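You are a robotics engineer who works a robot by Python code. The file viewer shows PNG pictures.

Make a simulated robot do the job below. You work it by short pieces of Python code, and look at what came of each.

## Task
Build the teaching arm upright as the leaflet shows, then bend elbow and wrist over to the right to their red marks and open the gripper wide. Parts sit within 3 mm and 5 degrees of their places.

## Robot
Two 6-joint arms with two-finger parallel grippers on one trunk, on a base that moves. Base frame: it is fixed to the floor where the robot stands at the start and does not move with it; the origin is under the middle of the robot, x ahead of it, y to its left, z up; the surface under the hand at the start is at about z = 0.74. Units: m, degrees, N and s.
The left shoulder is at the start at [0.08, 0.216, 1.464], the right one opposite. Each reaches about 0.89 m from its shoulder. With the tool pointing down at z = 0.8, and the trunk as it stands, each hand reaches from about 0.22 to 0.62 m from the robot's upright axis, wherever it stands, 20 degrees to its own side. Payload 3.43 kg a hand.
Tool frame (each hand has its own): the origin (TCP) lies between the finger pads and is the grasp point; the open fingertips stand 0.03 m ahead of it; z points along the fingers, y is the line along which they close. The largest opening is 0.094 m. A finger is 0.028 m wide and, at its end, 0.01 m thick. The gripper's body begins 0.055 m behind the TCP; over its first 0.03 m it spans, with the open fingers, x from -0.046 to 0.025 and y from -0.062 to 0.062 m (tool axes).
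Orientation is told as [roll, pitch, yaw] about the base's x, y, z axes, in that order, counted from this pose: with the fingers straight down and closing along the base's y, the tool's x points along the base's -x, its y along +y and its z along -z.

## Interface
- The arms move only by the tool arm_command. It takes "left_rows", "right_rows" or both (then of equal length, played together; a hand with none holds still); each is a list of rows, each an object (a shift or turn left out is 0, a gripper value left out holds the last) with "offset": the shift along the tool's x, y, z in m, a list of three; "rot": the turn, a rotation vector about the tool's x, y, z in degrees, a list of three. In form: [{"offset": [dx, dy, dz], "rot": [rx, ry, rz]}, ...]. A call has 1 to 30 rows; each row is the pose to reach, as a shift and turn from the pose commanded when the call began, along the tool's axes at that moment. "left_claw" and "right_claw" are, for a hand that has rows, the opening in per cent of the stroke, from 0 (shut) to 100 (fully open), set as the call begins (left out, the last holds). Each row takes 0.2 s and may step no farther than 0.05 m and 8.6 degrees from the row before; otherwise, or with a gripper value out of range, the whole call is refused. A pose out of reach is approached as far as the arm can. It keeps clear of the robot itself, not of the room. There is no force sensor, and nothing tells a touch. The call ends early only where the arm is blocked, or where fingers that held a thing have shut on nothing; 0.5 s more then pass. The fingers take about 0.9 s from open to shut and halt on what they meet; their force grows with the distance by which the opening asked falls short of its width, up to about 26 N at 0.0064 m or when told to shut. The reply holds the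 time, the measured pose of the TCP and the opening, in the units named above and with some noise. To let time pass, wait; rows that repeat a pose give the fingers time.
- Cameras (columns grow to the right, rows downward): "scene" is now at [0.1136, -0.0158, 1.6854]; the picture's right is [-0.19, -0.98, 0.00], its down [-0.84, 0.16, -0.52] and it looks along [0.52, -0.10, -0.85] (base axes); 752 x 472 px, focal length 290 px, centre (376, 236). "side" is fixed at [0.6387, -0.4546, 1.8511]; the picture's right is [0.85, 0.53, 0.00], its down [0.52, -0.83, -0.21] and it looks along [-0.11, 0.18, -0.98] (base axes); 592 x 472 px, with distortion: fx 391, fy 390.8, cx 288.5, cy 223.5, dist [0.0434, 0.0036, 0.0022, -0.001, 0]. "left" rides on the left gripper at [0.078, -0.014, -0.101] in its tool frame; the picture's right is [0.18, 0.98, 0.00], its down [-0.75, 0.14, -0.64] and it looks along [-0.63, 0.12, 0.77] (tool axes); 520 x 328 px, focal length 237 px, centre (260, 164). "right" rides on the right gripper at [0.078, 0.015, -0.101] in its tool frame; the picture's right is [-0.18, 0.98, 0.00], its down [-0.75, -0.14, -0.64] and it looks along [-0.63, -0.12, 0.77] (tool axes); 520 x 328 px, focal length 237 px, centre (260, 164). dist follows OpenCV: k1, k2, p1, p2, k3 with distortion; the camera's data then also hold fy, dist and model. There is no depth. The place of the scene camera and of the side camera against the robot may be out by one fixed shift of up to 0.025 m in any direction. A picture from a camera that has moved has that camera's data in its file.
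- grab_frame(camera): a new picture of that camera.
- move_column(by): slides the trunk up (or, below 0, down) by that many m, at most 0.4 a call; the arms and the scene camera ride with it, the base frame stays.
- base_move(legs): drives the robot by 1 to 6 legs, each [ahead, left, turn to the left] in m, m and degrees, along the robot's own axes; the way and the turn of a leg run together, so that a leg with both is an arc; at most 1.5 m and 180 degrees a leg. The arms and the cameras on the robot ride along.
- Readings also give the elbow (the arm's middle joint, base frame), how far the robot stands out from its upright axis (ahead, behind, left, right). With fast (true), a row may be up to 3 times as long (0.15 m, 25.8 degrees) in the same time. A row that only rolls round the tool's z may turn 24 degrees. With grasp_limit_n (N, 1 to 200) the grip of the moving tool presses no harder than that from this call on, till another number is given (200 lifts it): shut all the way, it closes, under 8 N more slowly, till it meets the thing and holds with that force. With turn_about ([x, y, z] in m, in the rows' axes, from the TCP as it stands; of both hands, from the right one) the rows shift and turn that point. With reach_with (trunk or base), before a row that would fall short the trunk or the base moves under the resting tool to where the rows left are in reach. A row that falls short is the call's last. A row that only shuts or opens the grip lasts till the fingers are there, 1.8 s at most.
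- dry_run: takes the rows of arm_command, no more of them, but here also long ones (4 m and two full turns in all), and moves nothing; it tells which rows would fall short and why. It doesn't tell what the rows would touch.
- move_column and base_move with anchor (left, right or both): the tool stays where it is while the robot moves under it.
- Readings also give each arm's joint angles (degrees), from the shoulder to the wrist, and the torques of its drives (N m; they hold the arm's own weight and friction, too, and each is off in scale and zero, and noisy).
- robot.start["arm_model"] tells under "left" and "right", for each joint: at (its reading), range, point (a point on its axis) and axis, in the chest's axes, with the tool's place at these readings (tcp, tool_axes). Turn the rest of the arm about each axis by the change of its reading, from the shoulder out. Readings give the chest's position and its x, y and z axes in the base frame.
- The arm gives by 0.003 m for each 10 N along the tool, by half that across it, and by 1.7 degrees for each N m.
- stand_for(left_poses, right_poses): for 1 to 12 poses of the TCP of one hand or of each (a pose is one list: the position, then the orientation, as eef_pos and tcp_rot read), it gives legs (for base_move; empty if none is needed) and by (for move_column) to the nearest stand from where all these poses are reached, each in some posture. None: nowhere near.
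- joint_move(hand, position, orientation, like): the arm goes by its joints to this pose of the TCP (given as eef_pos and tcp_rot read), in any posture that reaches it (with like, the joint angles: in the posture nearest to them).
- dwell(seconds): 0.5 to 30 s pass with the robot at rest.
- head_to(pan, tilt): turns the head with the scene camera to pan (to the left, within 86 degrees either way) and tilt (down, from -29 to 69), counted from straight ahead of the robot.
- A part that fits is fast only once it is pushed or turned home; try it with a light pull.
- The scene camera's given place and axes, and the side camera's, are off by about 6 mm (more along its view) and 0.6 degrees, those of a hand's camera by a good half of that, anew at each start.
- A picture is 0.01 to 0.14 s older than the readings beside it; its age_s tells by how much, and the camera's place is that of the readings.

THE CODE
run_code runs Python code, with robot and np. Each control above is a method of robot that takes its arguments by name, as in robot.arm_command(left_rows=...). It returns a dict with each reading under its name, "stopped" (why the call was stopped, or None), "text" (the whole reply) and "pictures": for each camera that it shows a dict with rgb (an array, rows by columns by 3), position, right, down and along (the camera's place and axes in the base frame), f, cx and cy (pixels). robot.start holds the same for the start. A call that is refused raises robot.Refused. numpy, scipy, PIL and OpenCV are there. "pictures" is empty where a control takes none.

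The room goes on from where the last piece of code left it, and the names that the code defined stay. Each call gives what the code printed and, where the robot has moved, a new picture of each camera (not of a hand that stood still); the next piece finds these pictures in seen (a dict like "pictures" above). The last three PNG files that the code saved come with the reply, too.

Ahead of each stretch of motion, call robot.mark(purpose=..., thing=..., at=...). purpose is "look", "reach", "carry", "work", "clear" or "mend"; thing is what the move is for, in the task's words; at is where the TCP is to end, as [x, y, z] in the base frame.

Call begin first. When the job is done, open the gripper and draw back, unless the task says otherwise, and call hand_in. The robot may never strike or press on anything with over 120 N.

Request:
begin()

```text
The code runs in /workdir/runs/start0.
time_s: 0.0
left_eef_pos: [0.6186, 0.1513, 1.0289]
left_tcp_rot: [0.0, 0.1, 0.0]
left_opening: 0.0938
left_joint angles: [-6.7, 32.9, 0.0, 73.7, 0.0, -106.6, 6.7]
left_joint torques: [-0.2, 13.15, 0.43, 3.54, 0.16, 0.17, -0.01]
left_elbow: [0.309, 0.1891, 1.179]
right_eef_pos: [0.4307, -0.3519, 1.0038]
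right_tcp_rot: [-0.1, -0.1, 0.0]
right_opening: 0.0941
right_joint angles: [21.3, 5.8, 0.0, 109.5, 0.0, -115.2, -21.3]
right_joint torques: [0.35, 10.38, -0.03, 6.92, 0.03, -0.14, -0.1]
right_elbow: [0.1485, -0.2437, 1.1072]
trunk travel left (down, up): [-0.796, 0.044]
robot x, y, heading: [0.0044, 0.0011, 0.1]
stands out: [0.666, 0.332, 0.304, 0.414]
chest position: [0.0001, -0.0004, 1.4642]
chest axes: [[1.0, 0.0, -0.0002], [0.0, 1.0, 0.0], [0.0002, 0.0, 1.0]]
head pan, tilt: [-10.7, 58.4]
at 0 s; pictures: scene, right, left, side
```

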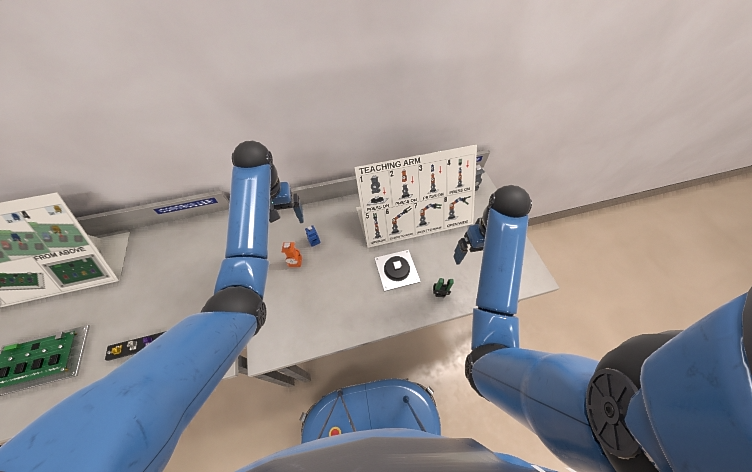

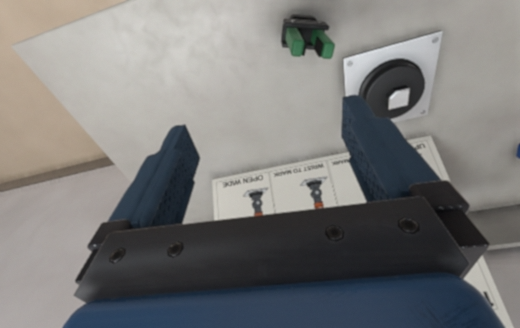

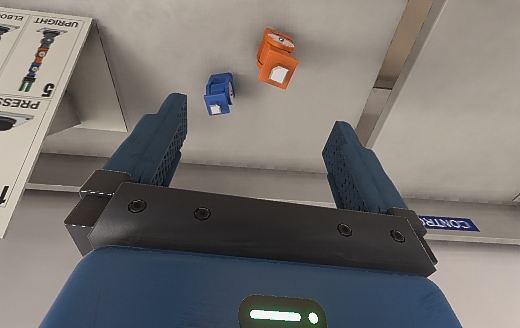

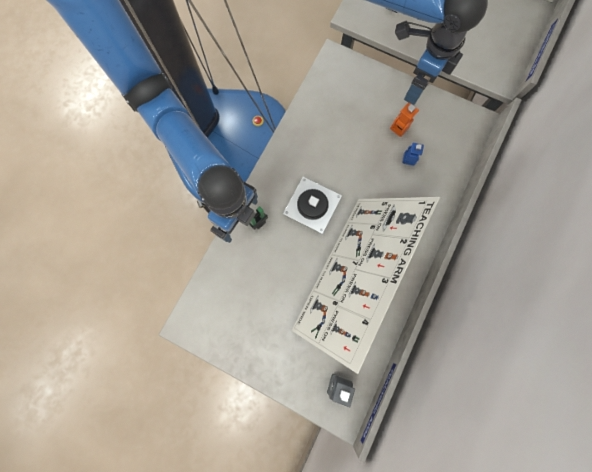

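```python
from PIL import Image
import cv2
print(robot.start.keys())
print(robot.start['arm_model'])
P=robot.start['pictures']
for k,v in P.items():
    print(k,{a:(b if a!='rgb' else b.shape) for a,b in v.items()})
def crop(p,box,s,name,interp=Image.LANCZOS):
    im=Image.fromarray(p['rgb'] if isinstance(p,dict) else p).crop(box)
    im=im.resize((im.width*s,im.height*s),interp); im.save(name); return im
crop(P['scene'],(345,135,505,305),6,'a.png')
crop(P['side'],(270,170,450,420),5,'b.png').rotate(115,expand=True).save('b.png')
```

```text
dict_keys(['stopped', 'text', 'time_s', 'left_eef_pos', 'left_tcp_rot', 'left_opening', 'left_joint angles', 'left_joint torques', 'left_elbow', 'right_eef_pos', 'right_tcp_rot', 'right_opening', 'right_joint angles', 'right_joint torques', 'right_elbow', 'trunk travel left (down, up)', 'robot x, y, heading', 'stands out', 'chest position', 'chest axes', 'head pan, tilt', 'pictures', 'arm_model'])
{'left': {'at': [-6.75, 32.94, 0.0, 73.66, -0.01, -106.6, 6.73], 'range': [[-107.0, 107.0], [-66.0, 124.0], [0.0, 0.0], [2.0, 147.0], [-164.0, 164.0], [-115.0, 115.0], [-172.0, 172.0]], 'point': [[0.0796, 0.2157, 0.1021], [0.0796, 0.2157, 0.0002], [0.1384, 0.2087, -0.091], [0.3063, 0.1889, -0.2838], [0.4135, 0.1762, -0.2902], [0.619, 0.1519, -0.2284], [0.619, 0.1519, -0.2984]], 'axis': [[-0.0002, 0.0, 1.0], [-0.1175, -0.9931, 0.0], [0.0, 0.0, 0.0], [-0.1175, -0.9931, 0.0], [-0.9516, 0.1126, -0.286], [-0.1175, -0.9931, -0.0001], [-0.0003, -0.0001, 1.0]], 'slides': [False, False, False, False, False, False, False], 'tcp': [0.619, 0.1519, -0.4334], 'tool_axes': [[-1.0, 0.0002, -0.0003], [0.0002, 1.0, 0.0001], [0.0003, 0.0001, -1.0]]}, 'right': {'at': [21.25, 5.82, 0.0, 109.5, 0.0, -115.17, -21.26], 'range': [[-107.0, 107.0], [-66.0, 124.0], [0.0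, 0.0], [2.0, 147.0], [-164.0, 164.0], [-115.0, 115.0], [-172.0, 172.0]], 'point': [[0.0796, -0.2156, 0.1021], [0.0796, -0.2156, 0.0002], [0.0899, -0.2196, -0.1079], [0.1483, -0.2423, -0.3566], [0.2487, -0.2813, -0.3465], [0.4305, -0.352, -0.2541], [0.4307, -0.3521, -0.3241]], 'axis': [[0.0002, 0.0, -1.0], [-0.3625, -0.932, -0.0001], [0.0, 0.0, 0.0], [-0.3625, -0.932, -0.0001], [0.8423, -0.3277, 0.428], [-0.3625, -0.932, 0.0], [0.0028, -0.0011, -1.0]], 'slides': [False, False, False, False, False, False, False], 'tcp': [0.4311, -0.3523, -0.4591], 'tool_axes': [[-1.0, 0.0, -0.0028], [0.0, 1.0, -0.0011], [0.0028, -0.0011, -1.0]]}}
scene {'position': array([ 0.1136, -0.0158,  1.6854]), 'right': array([-0.1857, -0.9826,  0.    ]), 'down': array([-0.8367,  0.1581, -0.5244]), 'along': array([ 0.5153, -0.0974, -0.8515]), 'f': 289.8, 'cx': 376.0, 'cy': 236.0, 'age_s': 0.037, 'rgb': (472, 752, 3)}
right {'position': array([ 0.3537, -0.3377,  1.1059]), 'right': array([ 0.1828,  0.9831, -0.0014]), 'down': array([ 0.7522, -0.139 ,  0.6441]), 'along': array([ 0.6331, -0.1188, -0.7649]), 'f': 236.8, 'cx': 260.0, 'cy': 164.0, 'age_s': 0.026, 'rgb': (328, 520, 3)}
left {'position': array([0.5419, 0.1377, 1.1299]), 'right': array([-1.844e-01,  9.828e-01,  5.000e-04]), 'down': array([0.7531, 0.141 , 0.6426]), 'along': array([ 0.6314,  0.1189, -0.7662]), 'f': 236.8, 'cx': 260.0, 'cy': 164.0, 'age_s': 0.022, 'rgb': (328, 520, 3)}
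side {'position': array([ 0.6387, -0.4546,  1.8511]), 'right': array([0.8465, 0.5324, 0.    ]), 'down': array([ 0.5202, -0.8272, -0.2125]), 'along': array([-0.1131,  0.1799, -0.9772]), 'f': 391.0, 'cx': 288.5, 'cy': 223.5, 'fy': 390.8, 'dist': array([ 0.0434,  0.0036,  0.0022, -0.001 ,  0.    ]), 'model': 'radial', 'age_s': 0.02, 'rgb': (472, 592, 3)}
at 0 s; pictures: a.png, b.png
```

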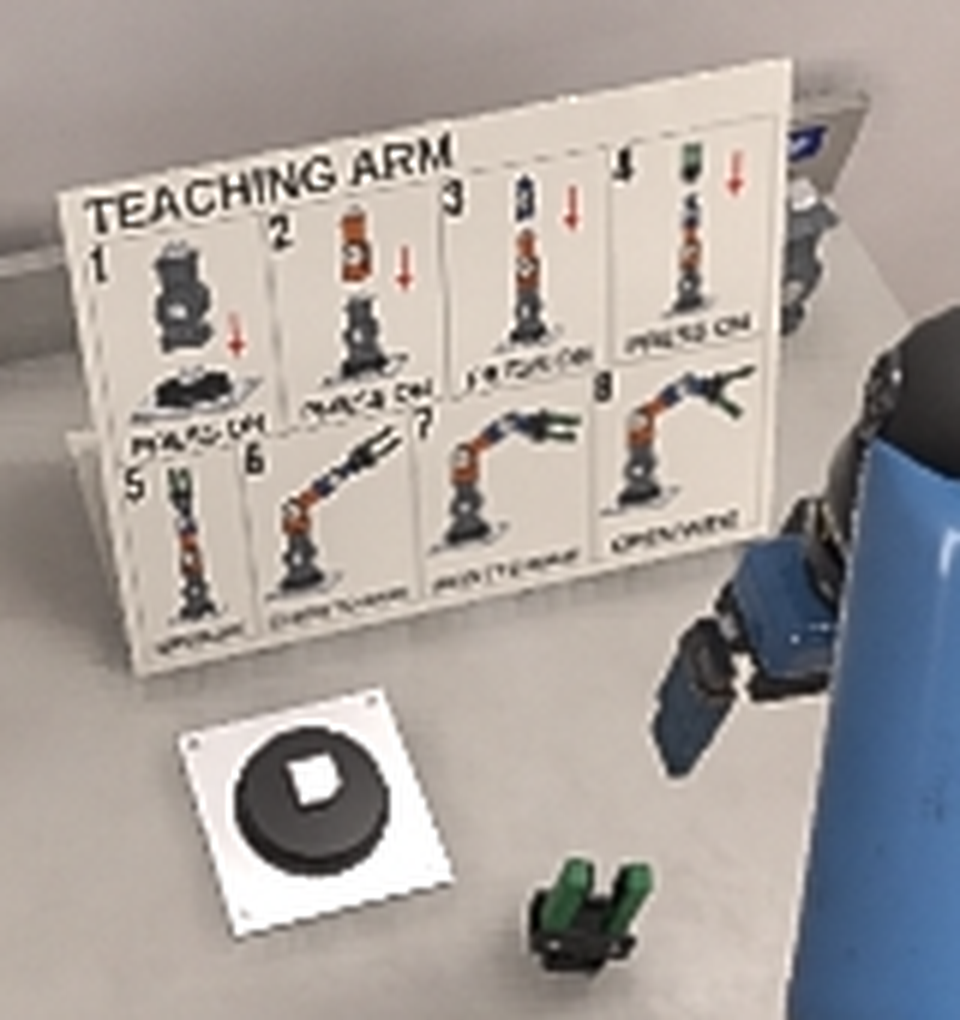

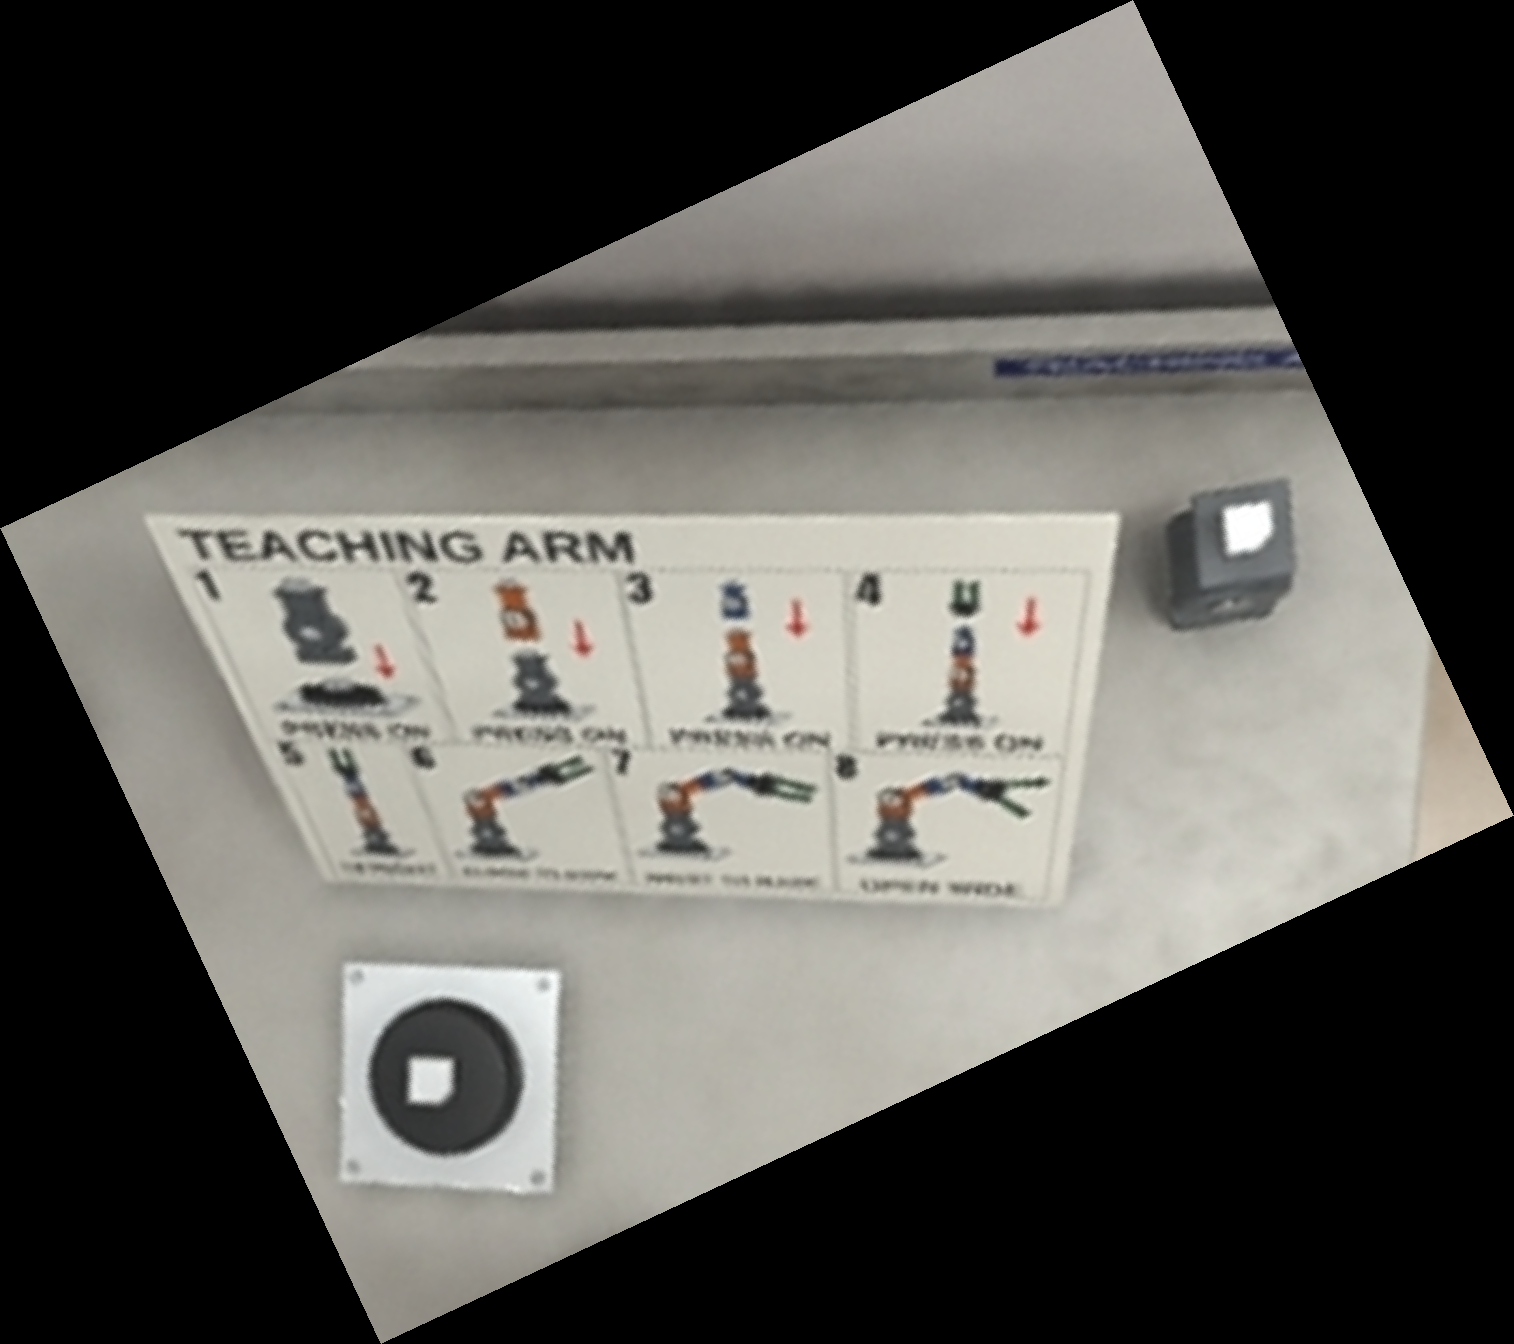

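```python
def grab(cam,n=6):
    fs=[]
    for i in range(n):
        r=robot.grab_frame(camera=cam); p=r['pictures'][cam]; fs.append(p['rgb'].astype(float))
    p=dict(p); p['rgb']=np.clip(np.mean(fs,0)+.5,0,255).astype(np.uint8); return p
S0={c:grab(c,8) for c in ['scene','side','left','right']}
for k,v in S0.items():
    print(k,{a:b for a,b in v.items() if a!='rgb'})
crop(S0['left'],(180,15,320,125),9,'a.png')
crop(S0['right'],(260,0,460,135),7,'b.png')
crop(S0['scene'],(265,215,335,280),14,'c.png')
```

```text
scene {'position': array([ 0.1136, -0.0158,  1.6854]), 'right': array([-0.1857, -0.9826,  0.    ]), 'down': array([-0.8367,  0.1581, -0.5244]), 'along': array([ 0.5153, -0.0974, -0.8515]), 'f': 289.8, 'cx': 376.0, 'cy': 236.0, 'age_s': 0.037}
side {'position': array([ 0.6387, -0.4546,  1.8511]), 'right': array([0.8465, 0.5324, 0.    ]), 'down': array([ 0.5202, -0.8272, -0.2125]), 'along': array([-0.1131,  0.1799, -0.9772]), 'f': 391.0, 'cx': 288.5, 'cy': 223.5, 'fy': 390.8, 'dist': array([ 0.0434,  0.0036,  0.0022, -0.001 ,  0.    ]), 'model': 'radial', 'age_s': 0.02}
left {'position': array([0.5419, 0.1377, 1.1299]), 'right': array([-1.844e-01,  9.828e-01,  5.000e-04]), 'down': array([0.7531, 0.141 , 0.6426]), 'along': array([ 0.6314,  0.1189, -0.7662]), 'f': 236.8, 'cx': 260.0, 'cy': 164.0, 'age_s': 0.022}
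right {'position': array([ 0.3537, -0.3377,  1.1059]), 'right': array([ 0.1828,  0.9831, -0.0014]), 'down': array([ 0.7522, -0.139 ,  0.6441]), 'along': array([ 0.6331, -0.1188, -0.7649]), 'f': 236.8, 'cx': 260.0, 'cy': 164.0, 'age_s': 0.026}
at 0 s; pictures: a.png, b.png, c.png
```

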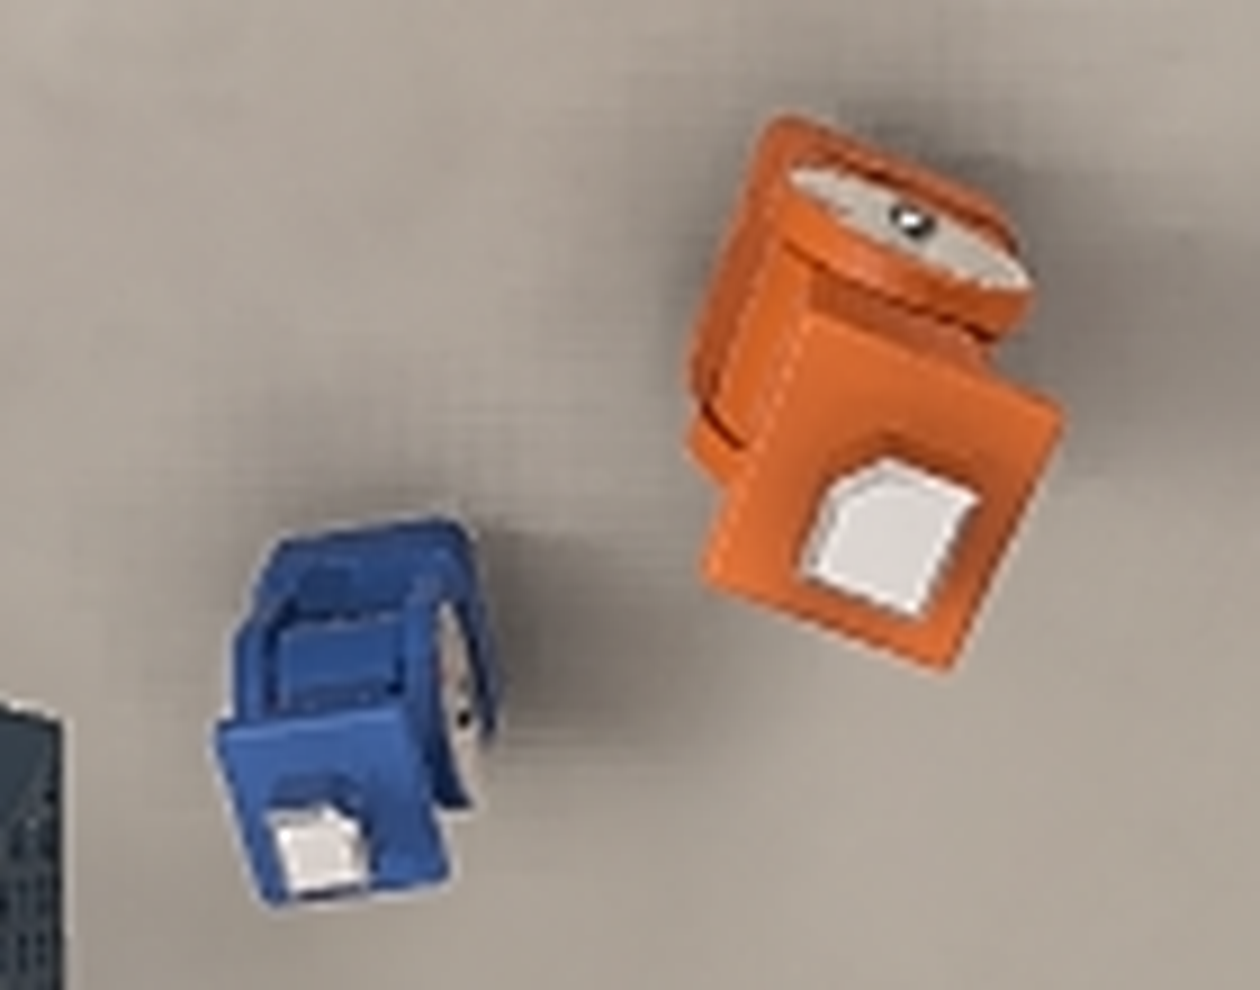

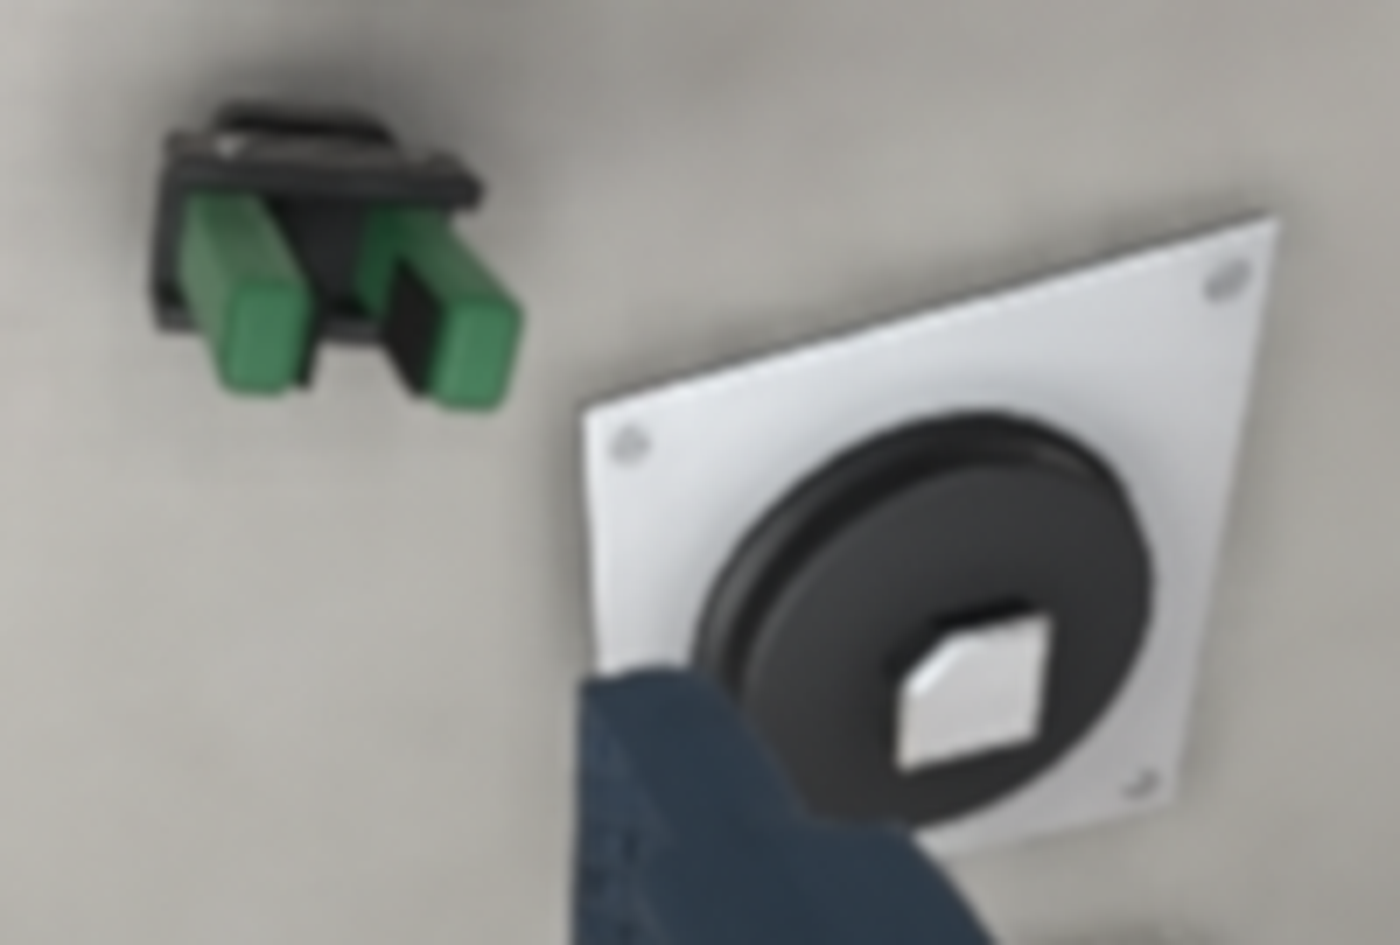

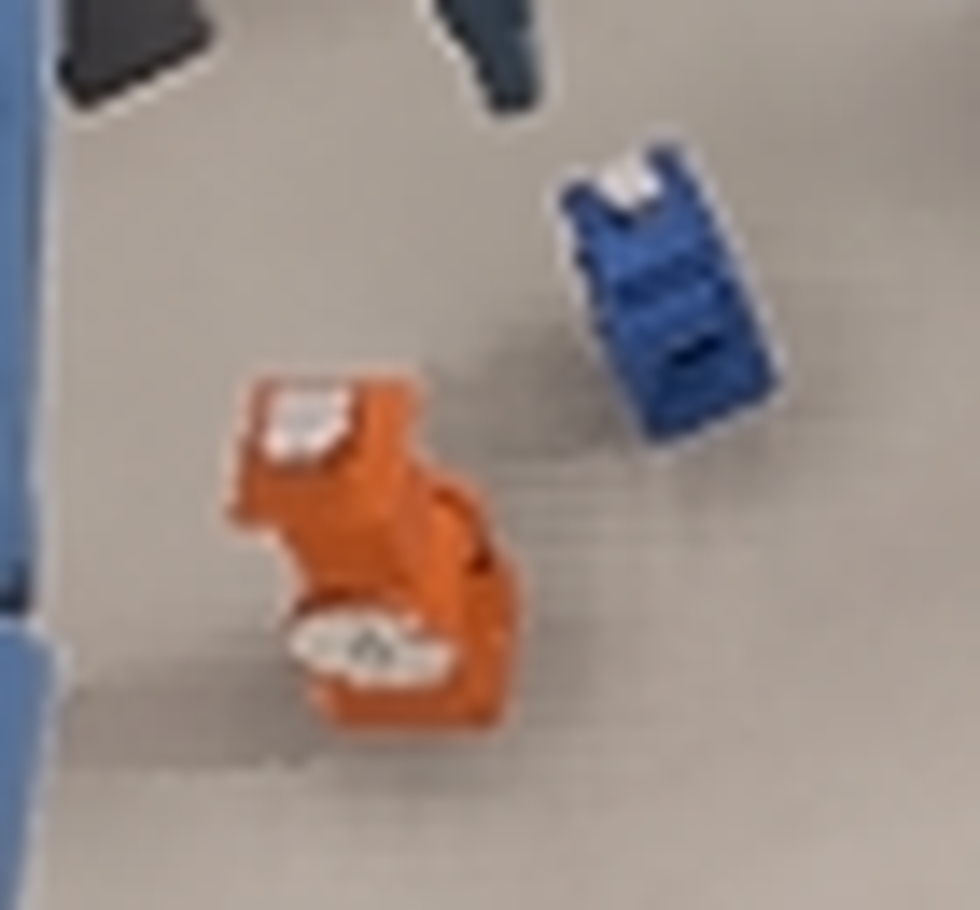

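```python
from scipy.spatial.transform import Rotation as Rot
from scipy.optimize import least_squares
def proj(p,X):
    X=np.asarray(X,float); d=X-p['position']
    x=d@p['right']/(d@p['along']); y=d@p['down']/(d@p['along'])
    if 'dist' in p:
        k1,k2,p1,p2,k3=p['dist']; r2=x*x+y*y; k=1+k1*r2+k2*r2**2+k3*r2**3
        x,y=x*k+2*p1*x*y+p2*(r2+2*x*x), y*k+p1*(r2+2*y*y)+2*p2*x*y
    return np.stack([p['cx']+p['f']*x,p['cy']+p.get('fy',p['f'])*y],-1)
def ray(p,uv):
    x=(uv[0]-p['cx'])/p['f']; y=(uv[1]-p['cy'])/p.get('fy',p['f'])
    if 'dist' in p:
        x,y=cv2.undistortPoints(np.array([[[x,y]]],float),np.eye(3),np.array(p['dist']))[0,0]
    d=p['along']+x*p['right']+y*p['down']; return d/np.linalg.norm(d)
def onz(p,uv,z):
    d=ray(p,uv); return p['position']+d*(z-p['position'][2])/d[2]
def onx(p,uv,x):
    d=ray(p,uv); return p['position']+d*(x-p['position'][0])/d[0]
def tri(obs):
    A=np.zeros((3,3));b=np.zeros(3)
    for p,uv in obs:
        d=ray(p,uv);M=np.eye(3)-np.outer(d,d);A+=M;b+=M@p['position']
    X=np.linalg.solve(A,b); return X,[np.round(proj(p,X)-uv,1) for p,uv in obs]
def ortho(p,xr,yr,z,res,grid=0.05):
    xs=np.arange(xr[1],xr[0],-res); ys=np.arange(yr[1],yr[0],-res)
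    X,Y=np.meshgrid(xs,ys,indexing='ij')
    uv=proj(p,np.stack([X,Y,X*0+z],-1)).astype(np.float32)-0.5
    im=cv2.remap(p['rgb'],uv[...,0],uv[...,1],cv2.INTER_CUBIC)
    if grid:
        for x in np.arange(np.ceil(xr[0]/grid)*grid,xr[1],grid):
            r=int(round((xr[1]-x)/res)); 
            if r<im.shape[0]: im[r,::4]=(255,255,0)
            cv2.putText(im,'%.2f'%x,(2,r-2),0,0.4,(255,0,0))
        for y in np.arange(np.ceil(yr[0]/grid)*grid,yr[1],grid):
            c=int(round((yr[1]-y)/res)); 
            if c<im.shape[1]: im[::4,c]=(255,255,0)
            cv2.putText(im,'%.2f'%y,(c+2,12),0,0.4,(255,0,0))
    return im
np.set_printoptions(precision=4,suppress=True)
Image.fromarray(ortho(S0['scene'],(0.3,1.0),(-0.8,0.4),0.74,0.001)).save('a.png')
Image.fromarray(ortho(S0['side'],(0.3,1.0),(-0.8,0.4),0.74,0.001)).save('b.png')
a=ortho(S0['left'],(0.3,1.0),(-0.1,0.4),0.74,0.001);b=ortho(S0['right'],(0.3,1.0),(-0.8,-0.1),0.74,0.001)
Image.fromarray(np.hstack([a,b])).save('c.png')
```

```text
at 0 s; pictures: a.png, b.png, c.png
```

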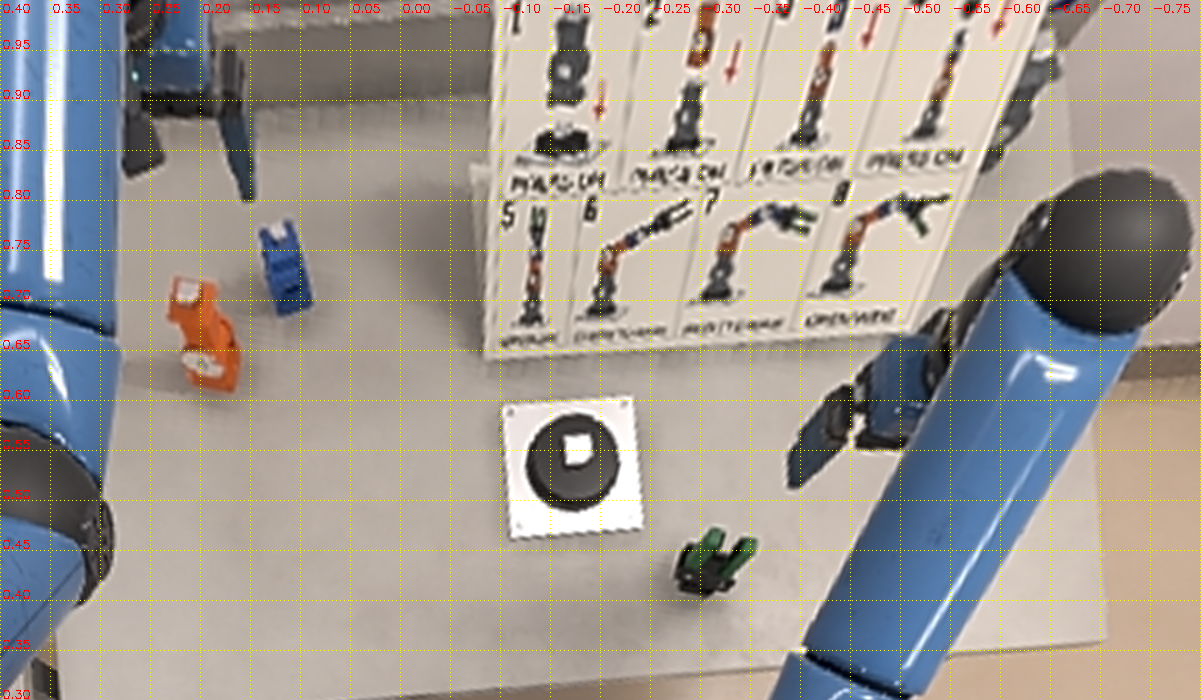

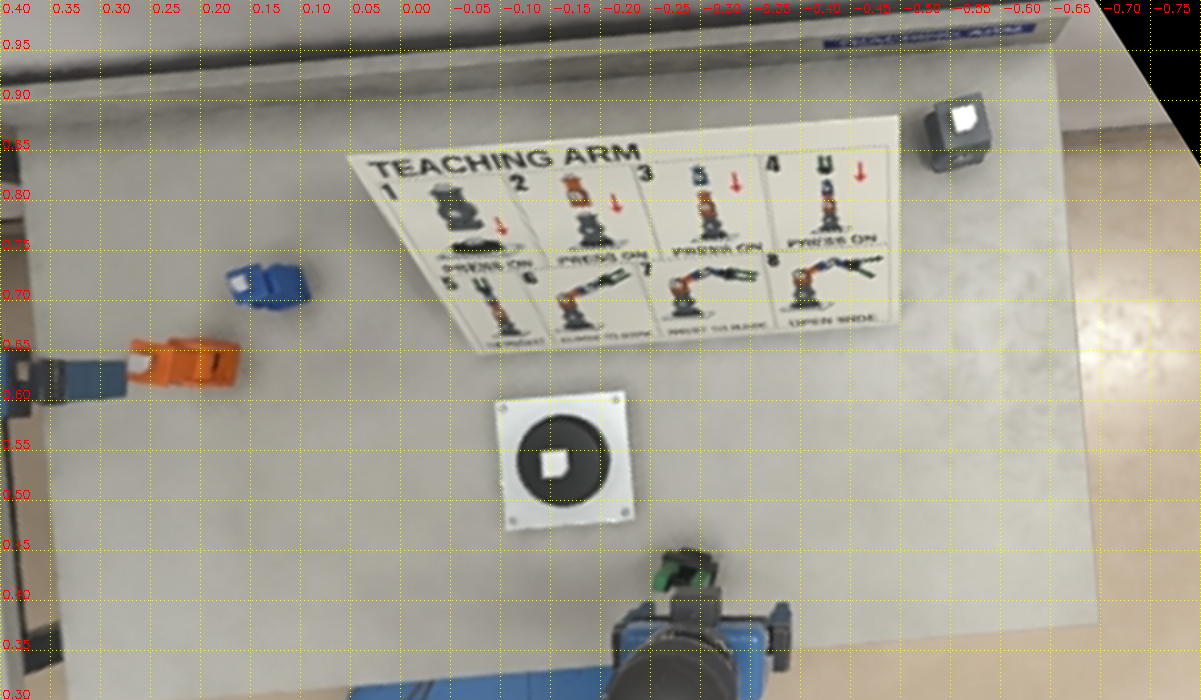

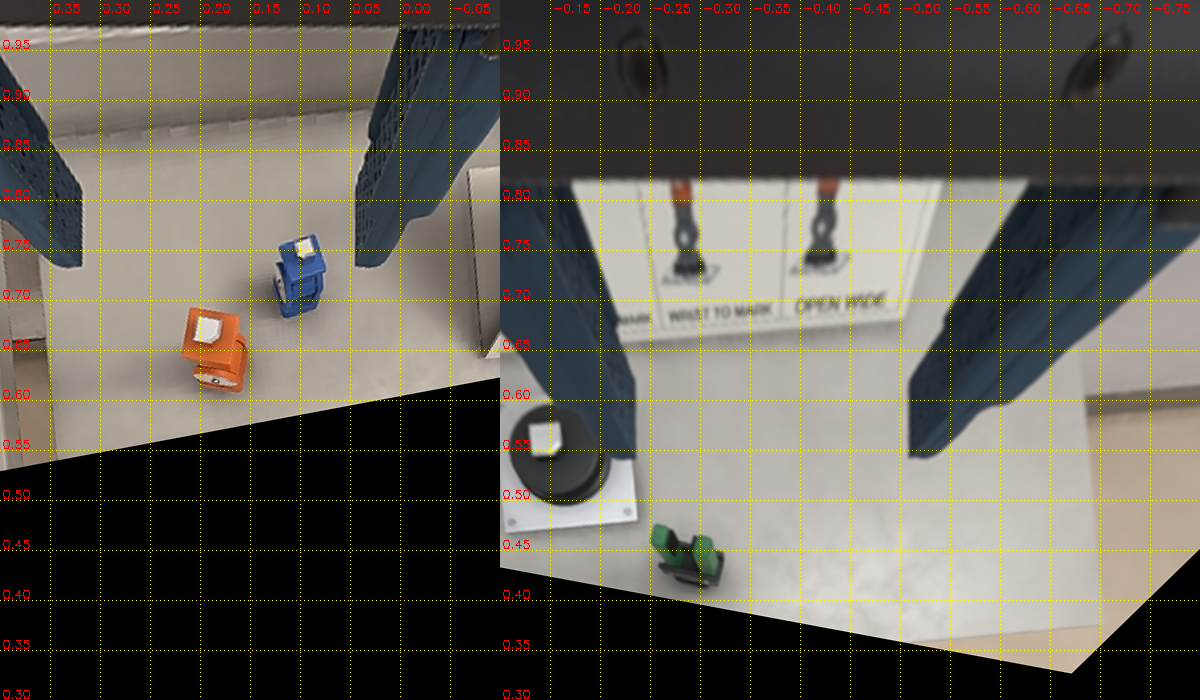

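```python
def zoom(p,box,s,name=None,pts=None,lines=None,step=10,gamma=1.0):
    a=p['rgb'] if isinstance(p,dict) else p
    if gamma!=1: a=(255*(a/255.)**gamma).astype(np.uint8)
    im=np.array(Image.fromarray(a).crop(box).resize(((box[2]-box[0])*s,(box[3]-box[1])*s),Image.BICUBIC)).copy()
    if step:
        for u in range((box[0]//step+1)*step,box[2],step):
            c=(u-box[0])*s; im[:8,c]=(255,255,0); cv2.putText(im,str(u),(c-12,20),0,0.4,(255,0,0))
            for v in range((box[1]//step+1)*step,box[3],step):
                r=(v-box[1])*s; im[r-1:r+1,c-1:c+1]=(0,255,255)
        for v in range((box[1]//step+1)*step,box[3],step):
            r=(v-box[1])*s; im[r,:8]=(255,255,0); cv2.putText(im,str(v),(10,r+4),0,0.4,(255,0,0))
    f=lambda uv:tuple(int(round(q*16)) for q in ((uv[0]-box[0])*s-.5,(uv[1]-box[1])*s-.5))
    if pts is not None:
        for uv in pts: cv2.circle(im,f(uv),40,(255,0,255),1,cv2.LINE_AA,4)
    if lines is not None:
        for L in lines:
            for a_,b_ in zip(L[:-1],L[1:]): cv2.line(im,f(a_),f(b_),(0,255,0),1,cv2.LINE_AA,4)
    if name: Image.fromarray(im).save(name)
    return im
zoom(S0['side'],(310,350,390,420),14,'a.png',gamma=0.7)
zoom(S0['scene'],(455,135,515,205),14,'b.png',gamma=0.8)
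zoom(S0['side'],(375,85,445,175),12,'c.png',gamma=0.8)
```

```text
at 0 s; pictures: a.png, b.png, c.png
```

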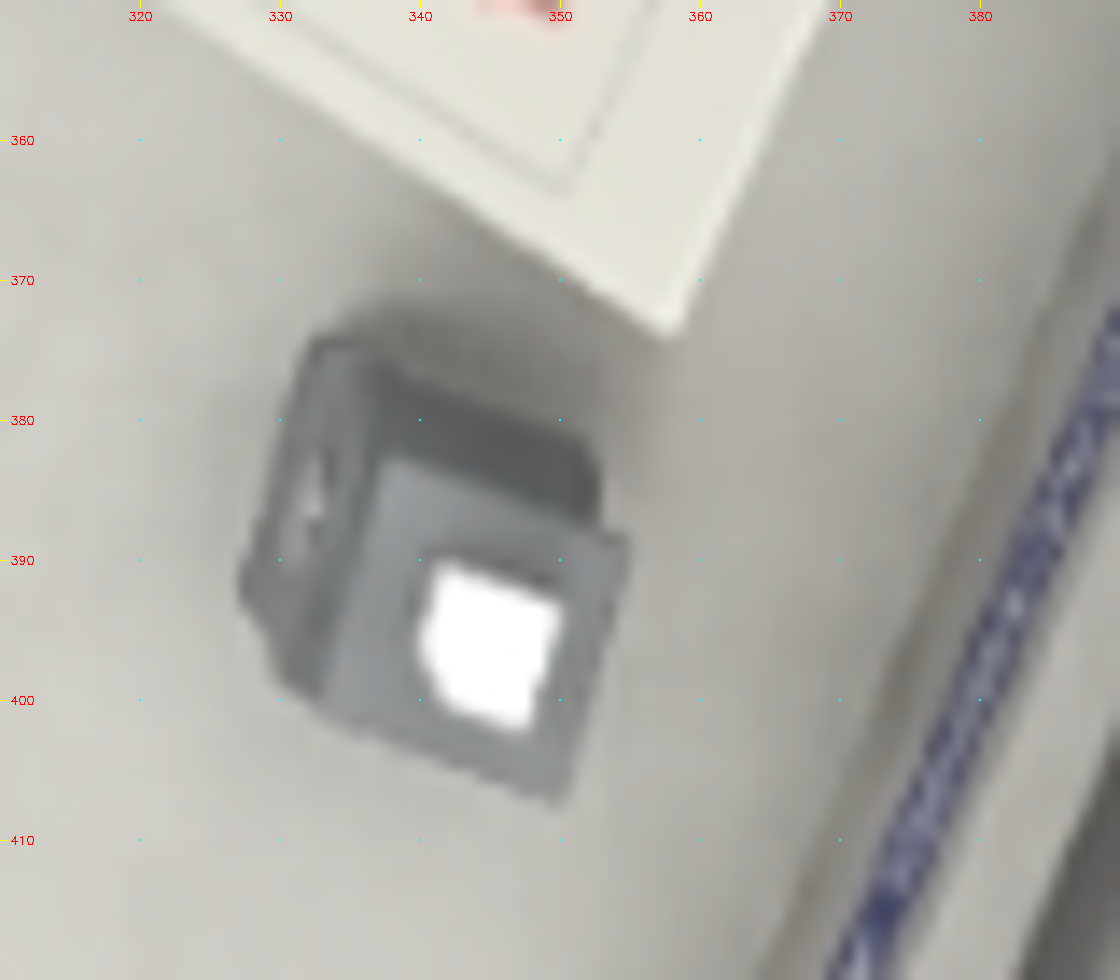

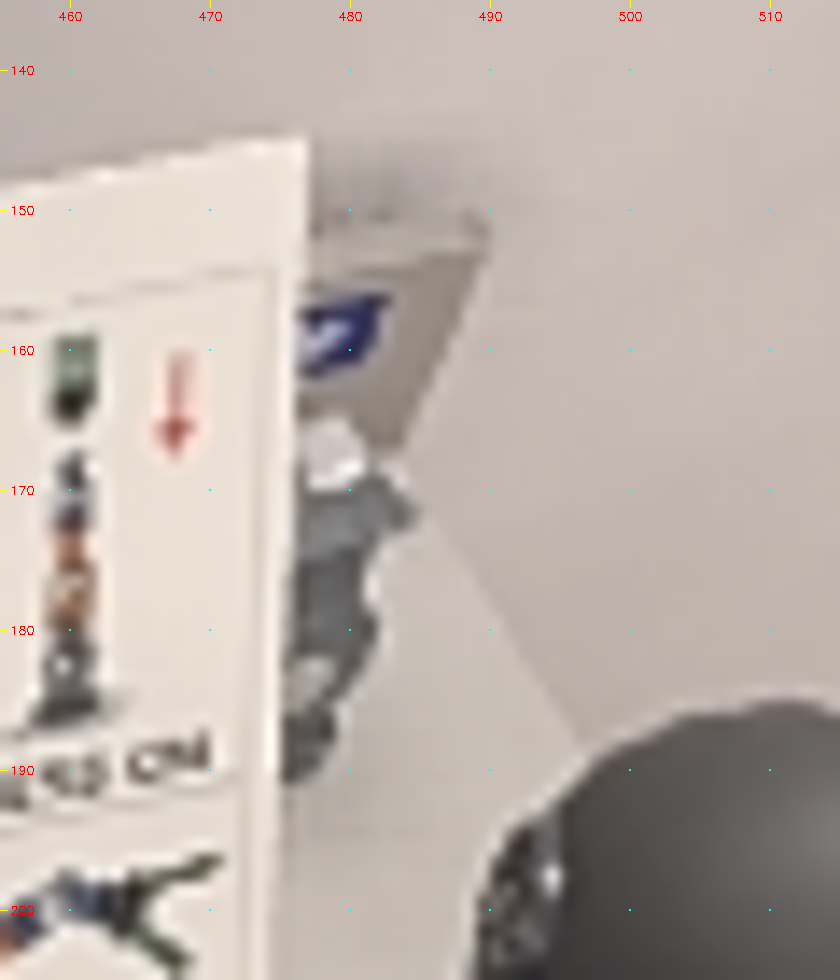

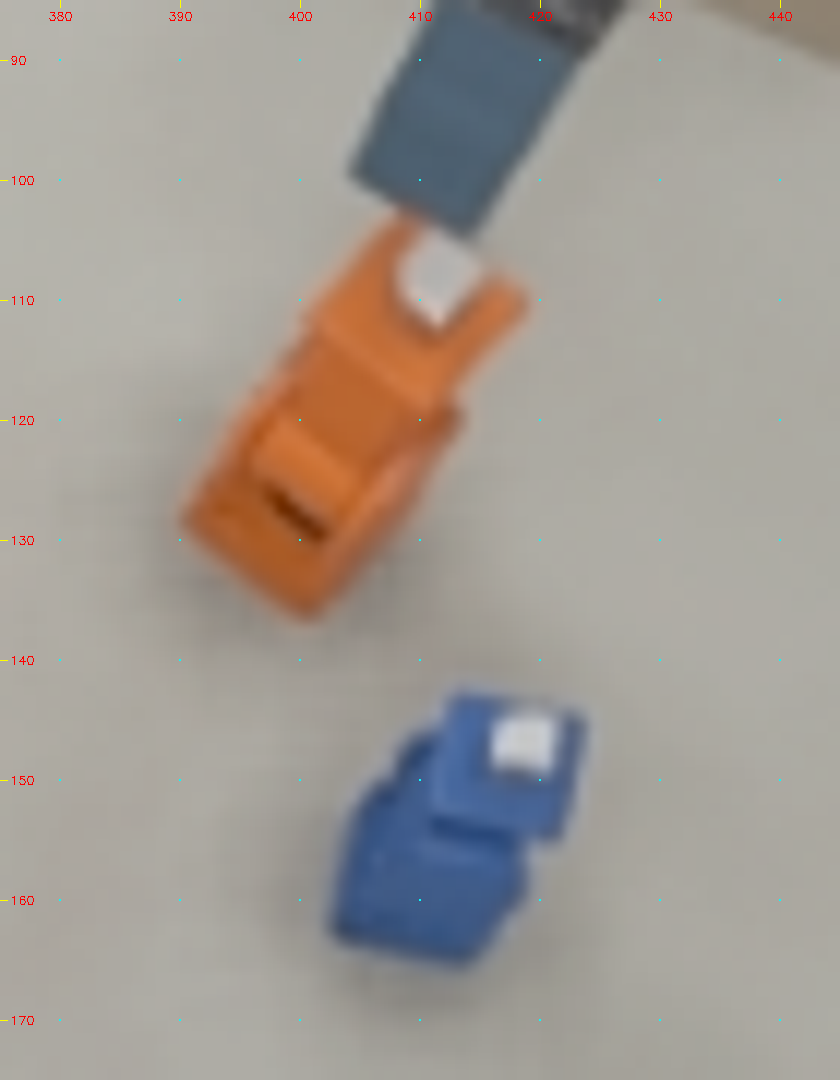

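```python
zoom(S0['side'],(230,165,370,345),7,'a.png',gamma=0.8)
zoom(S0['scene'],(345,210,485,305),9,'b.png',gamma=0.9)
zoom(S0['right'],(200,0,460,190),5,'c.png',gamma=0.6)
```

```text
at 0 s; pictures: a.png, b.png, c.png
```

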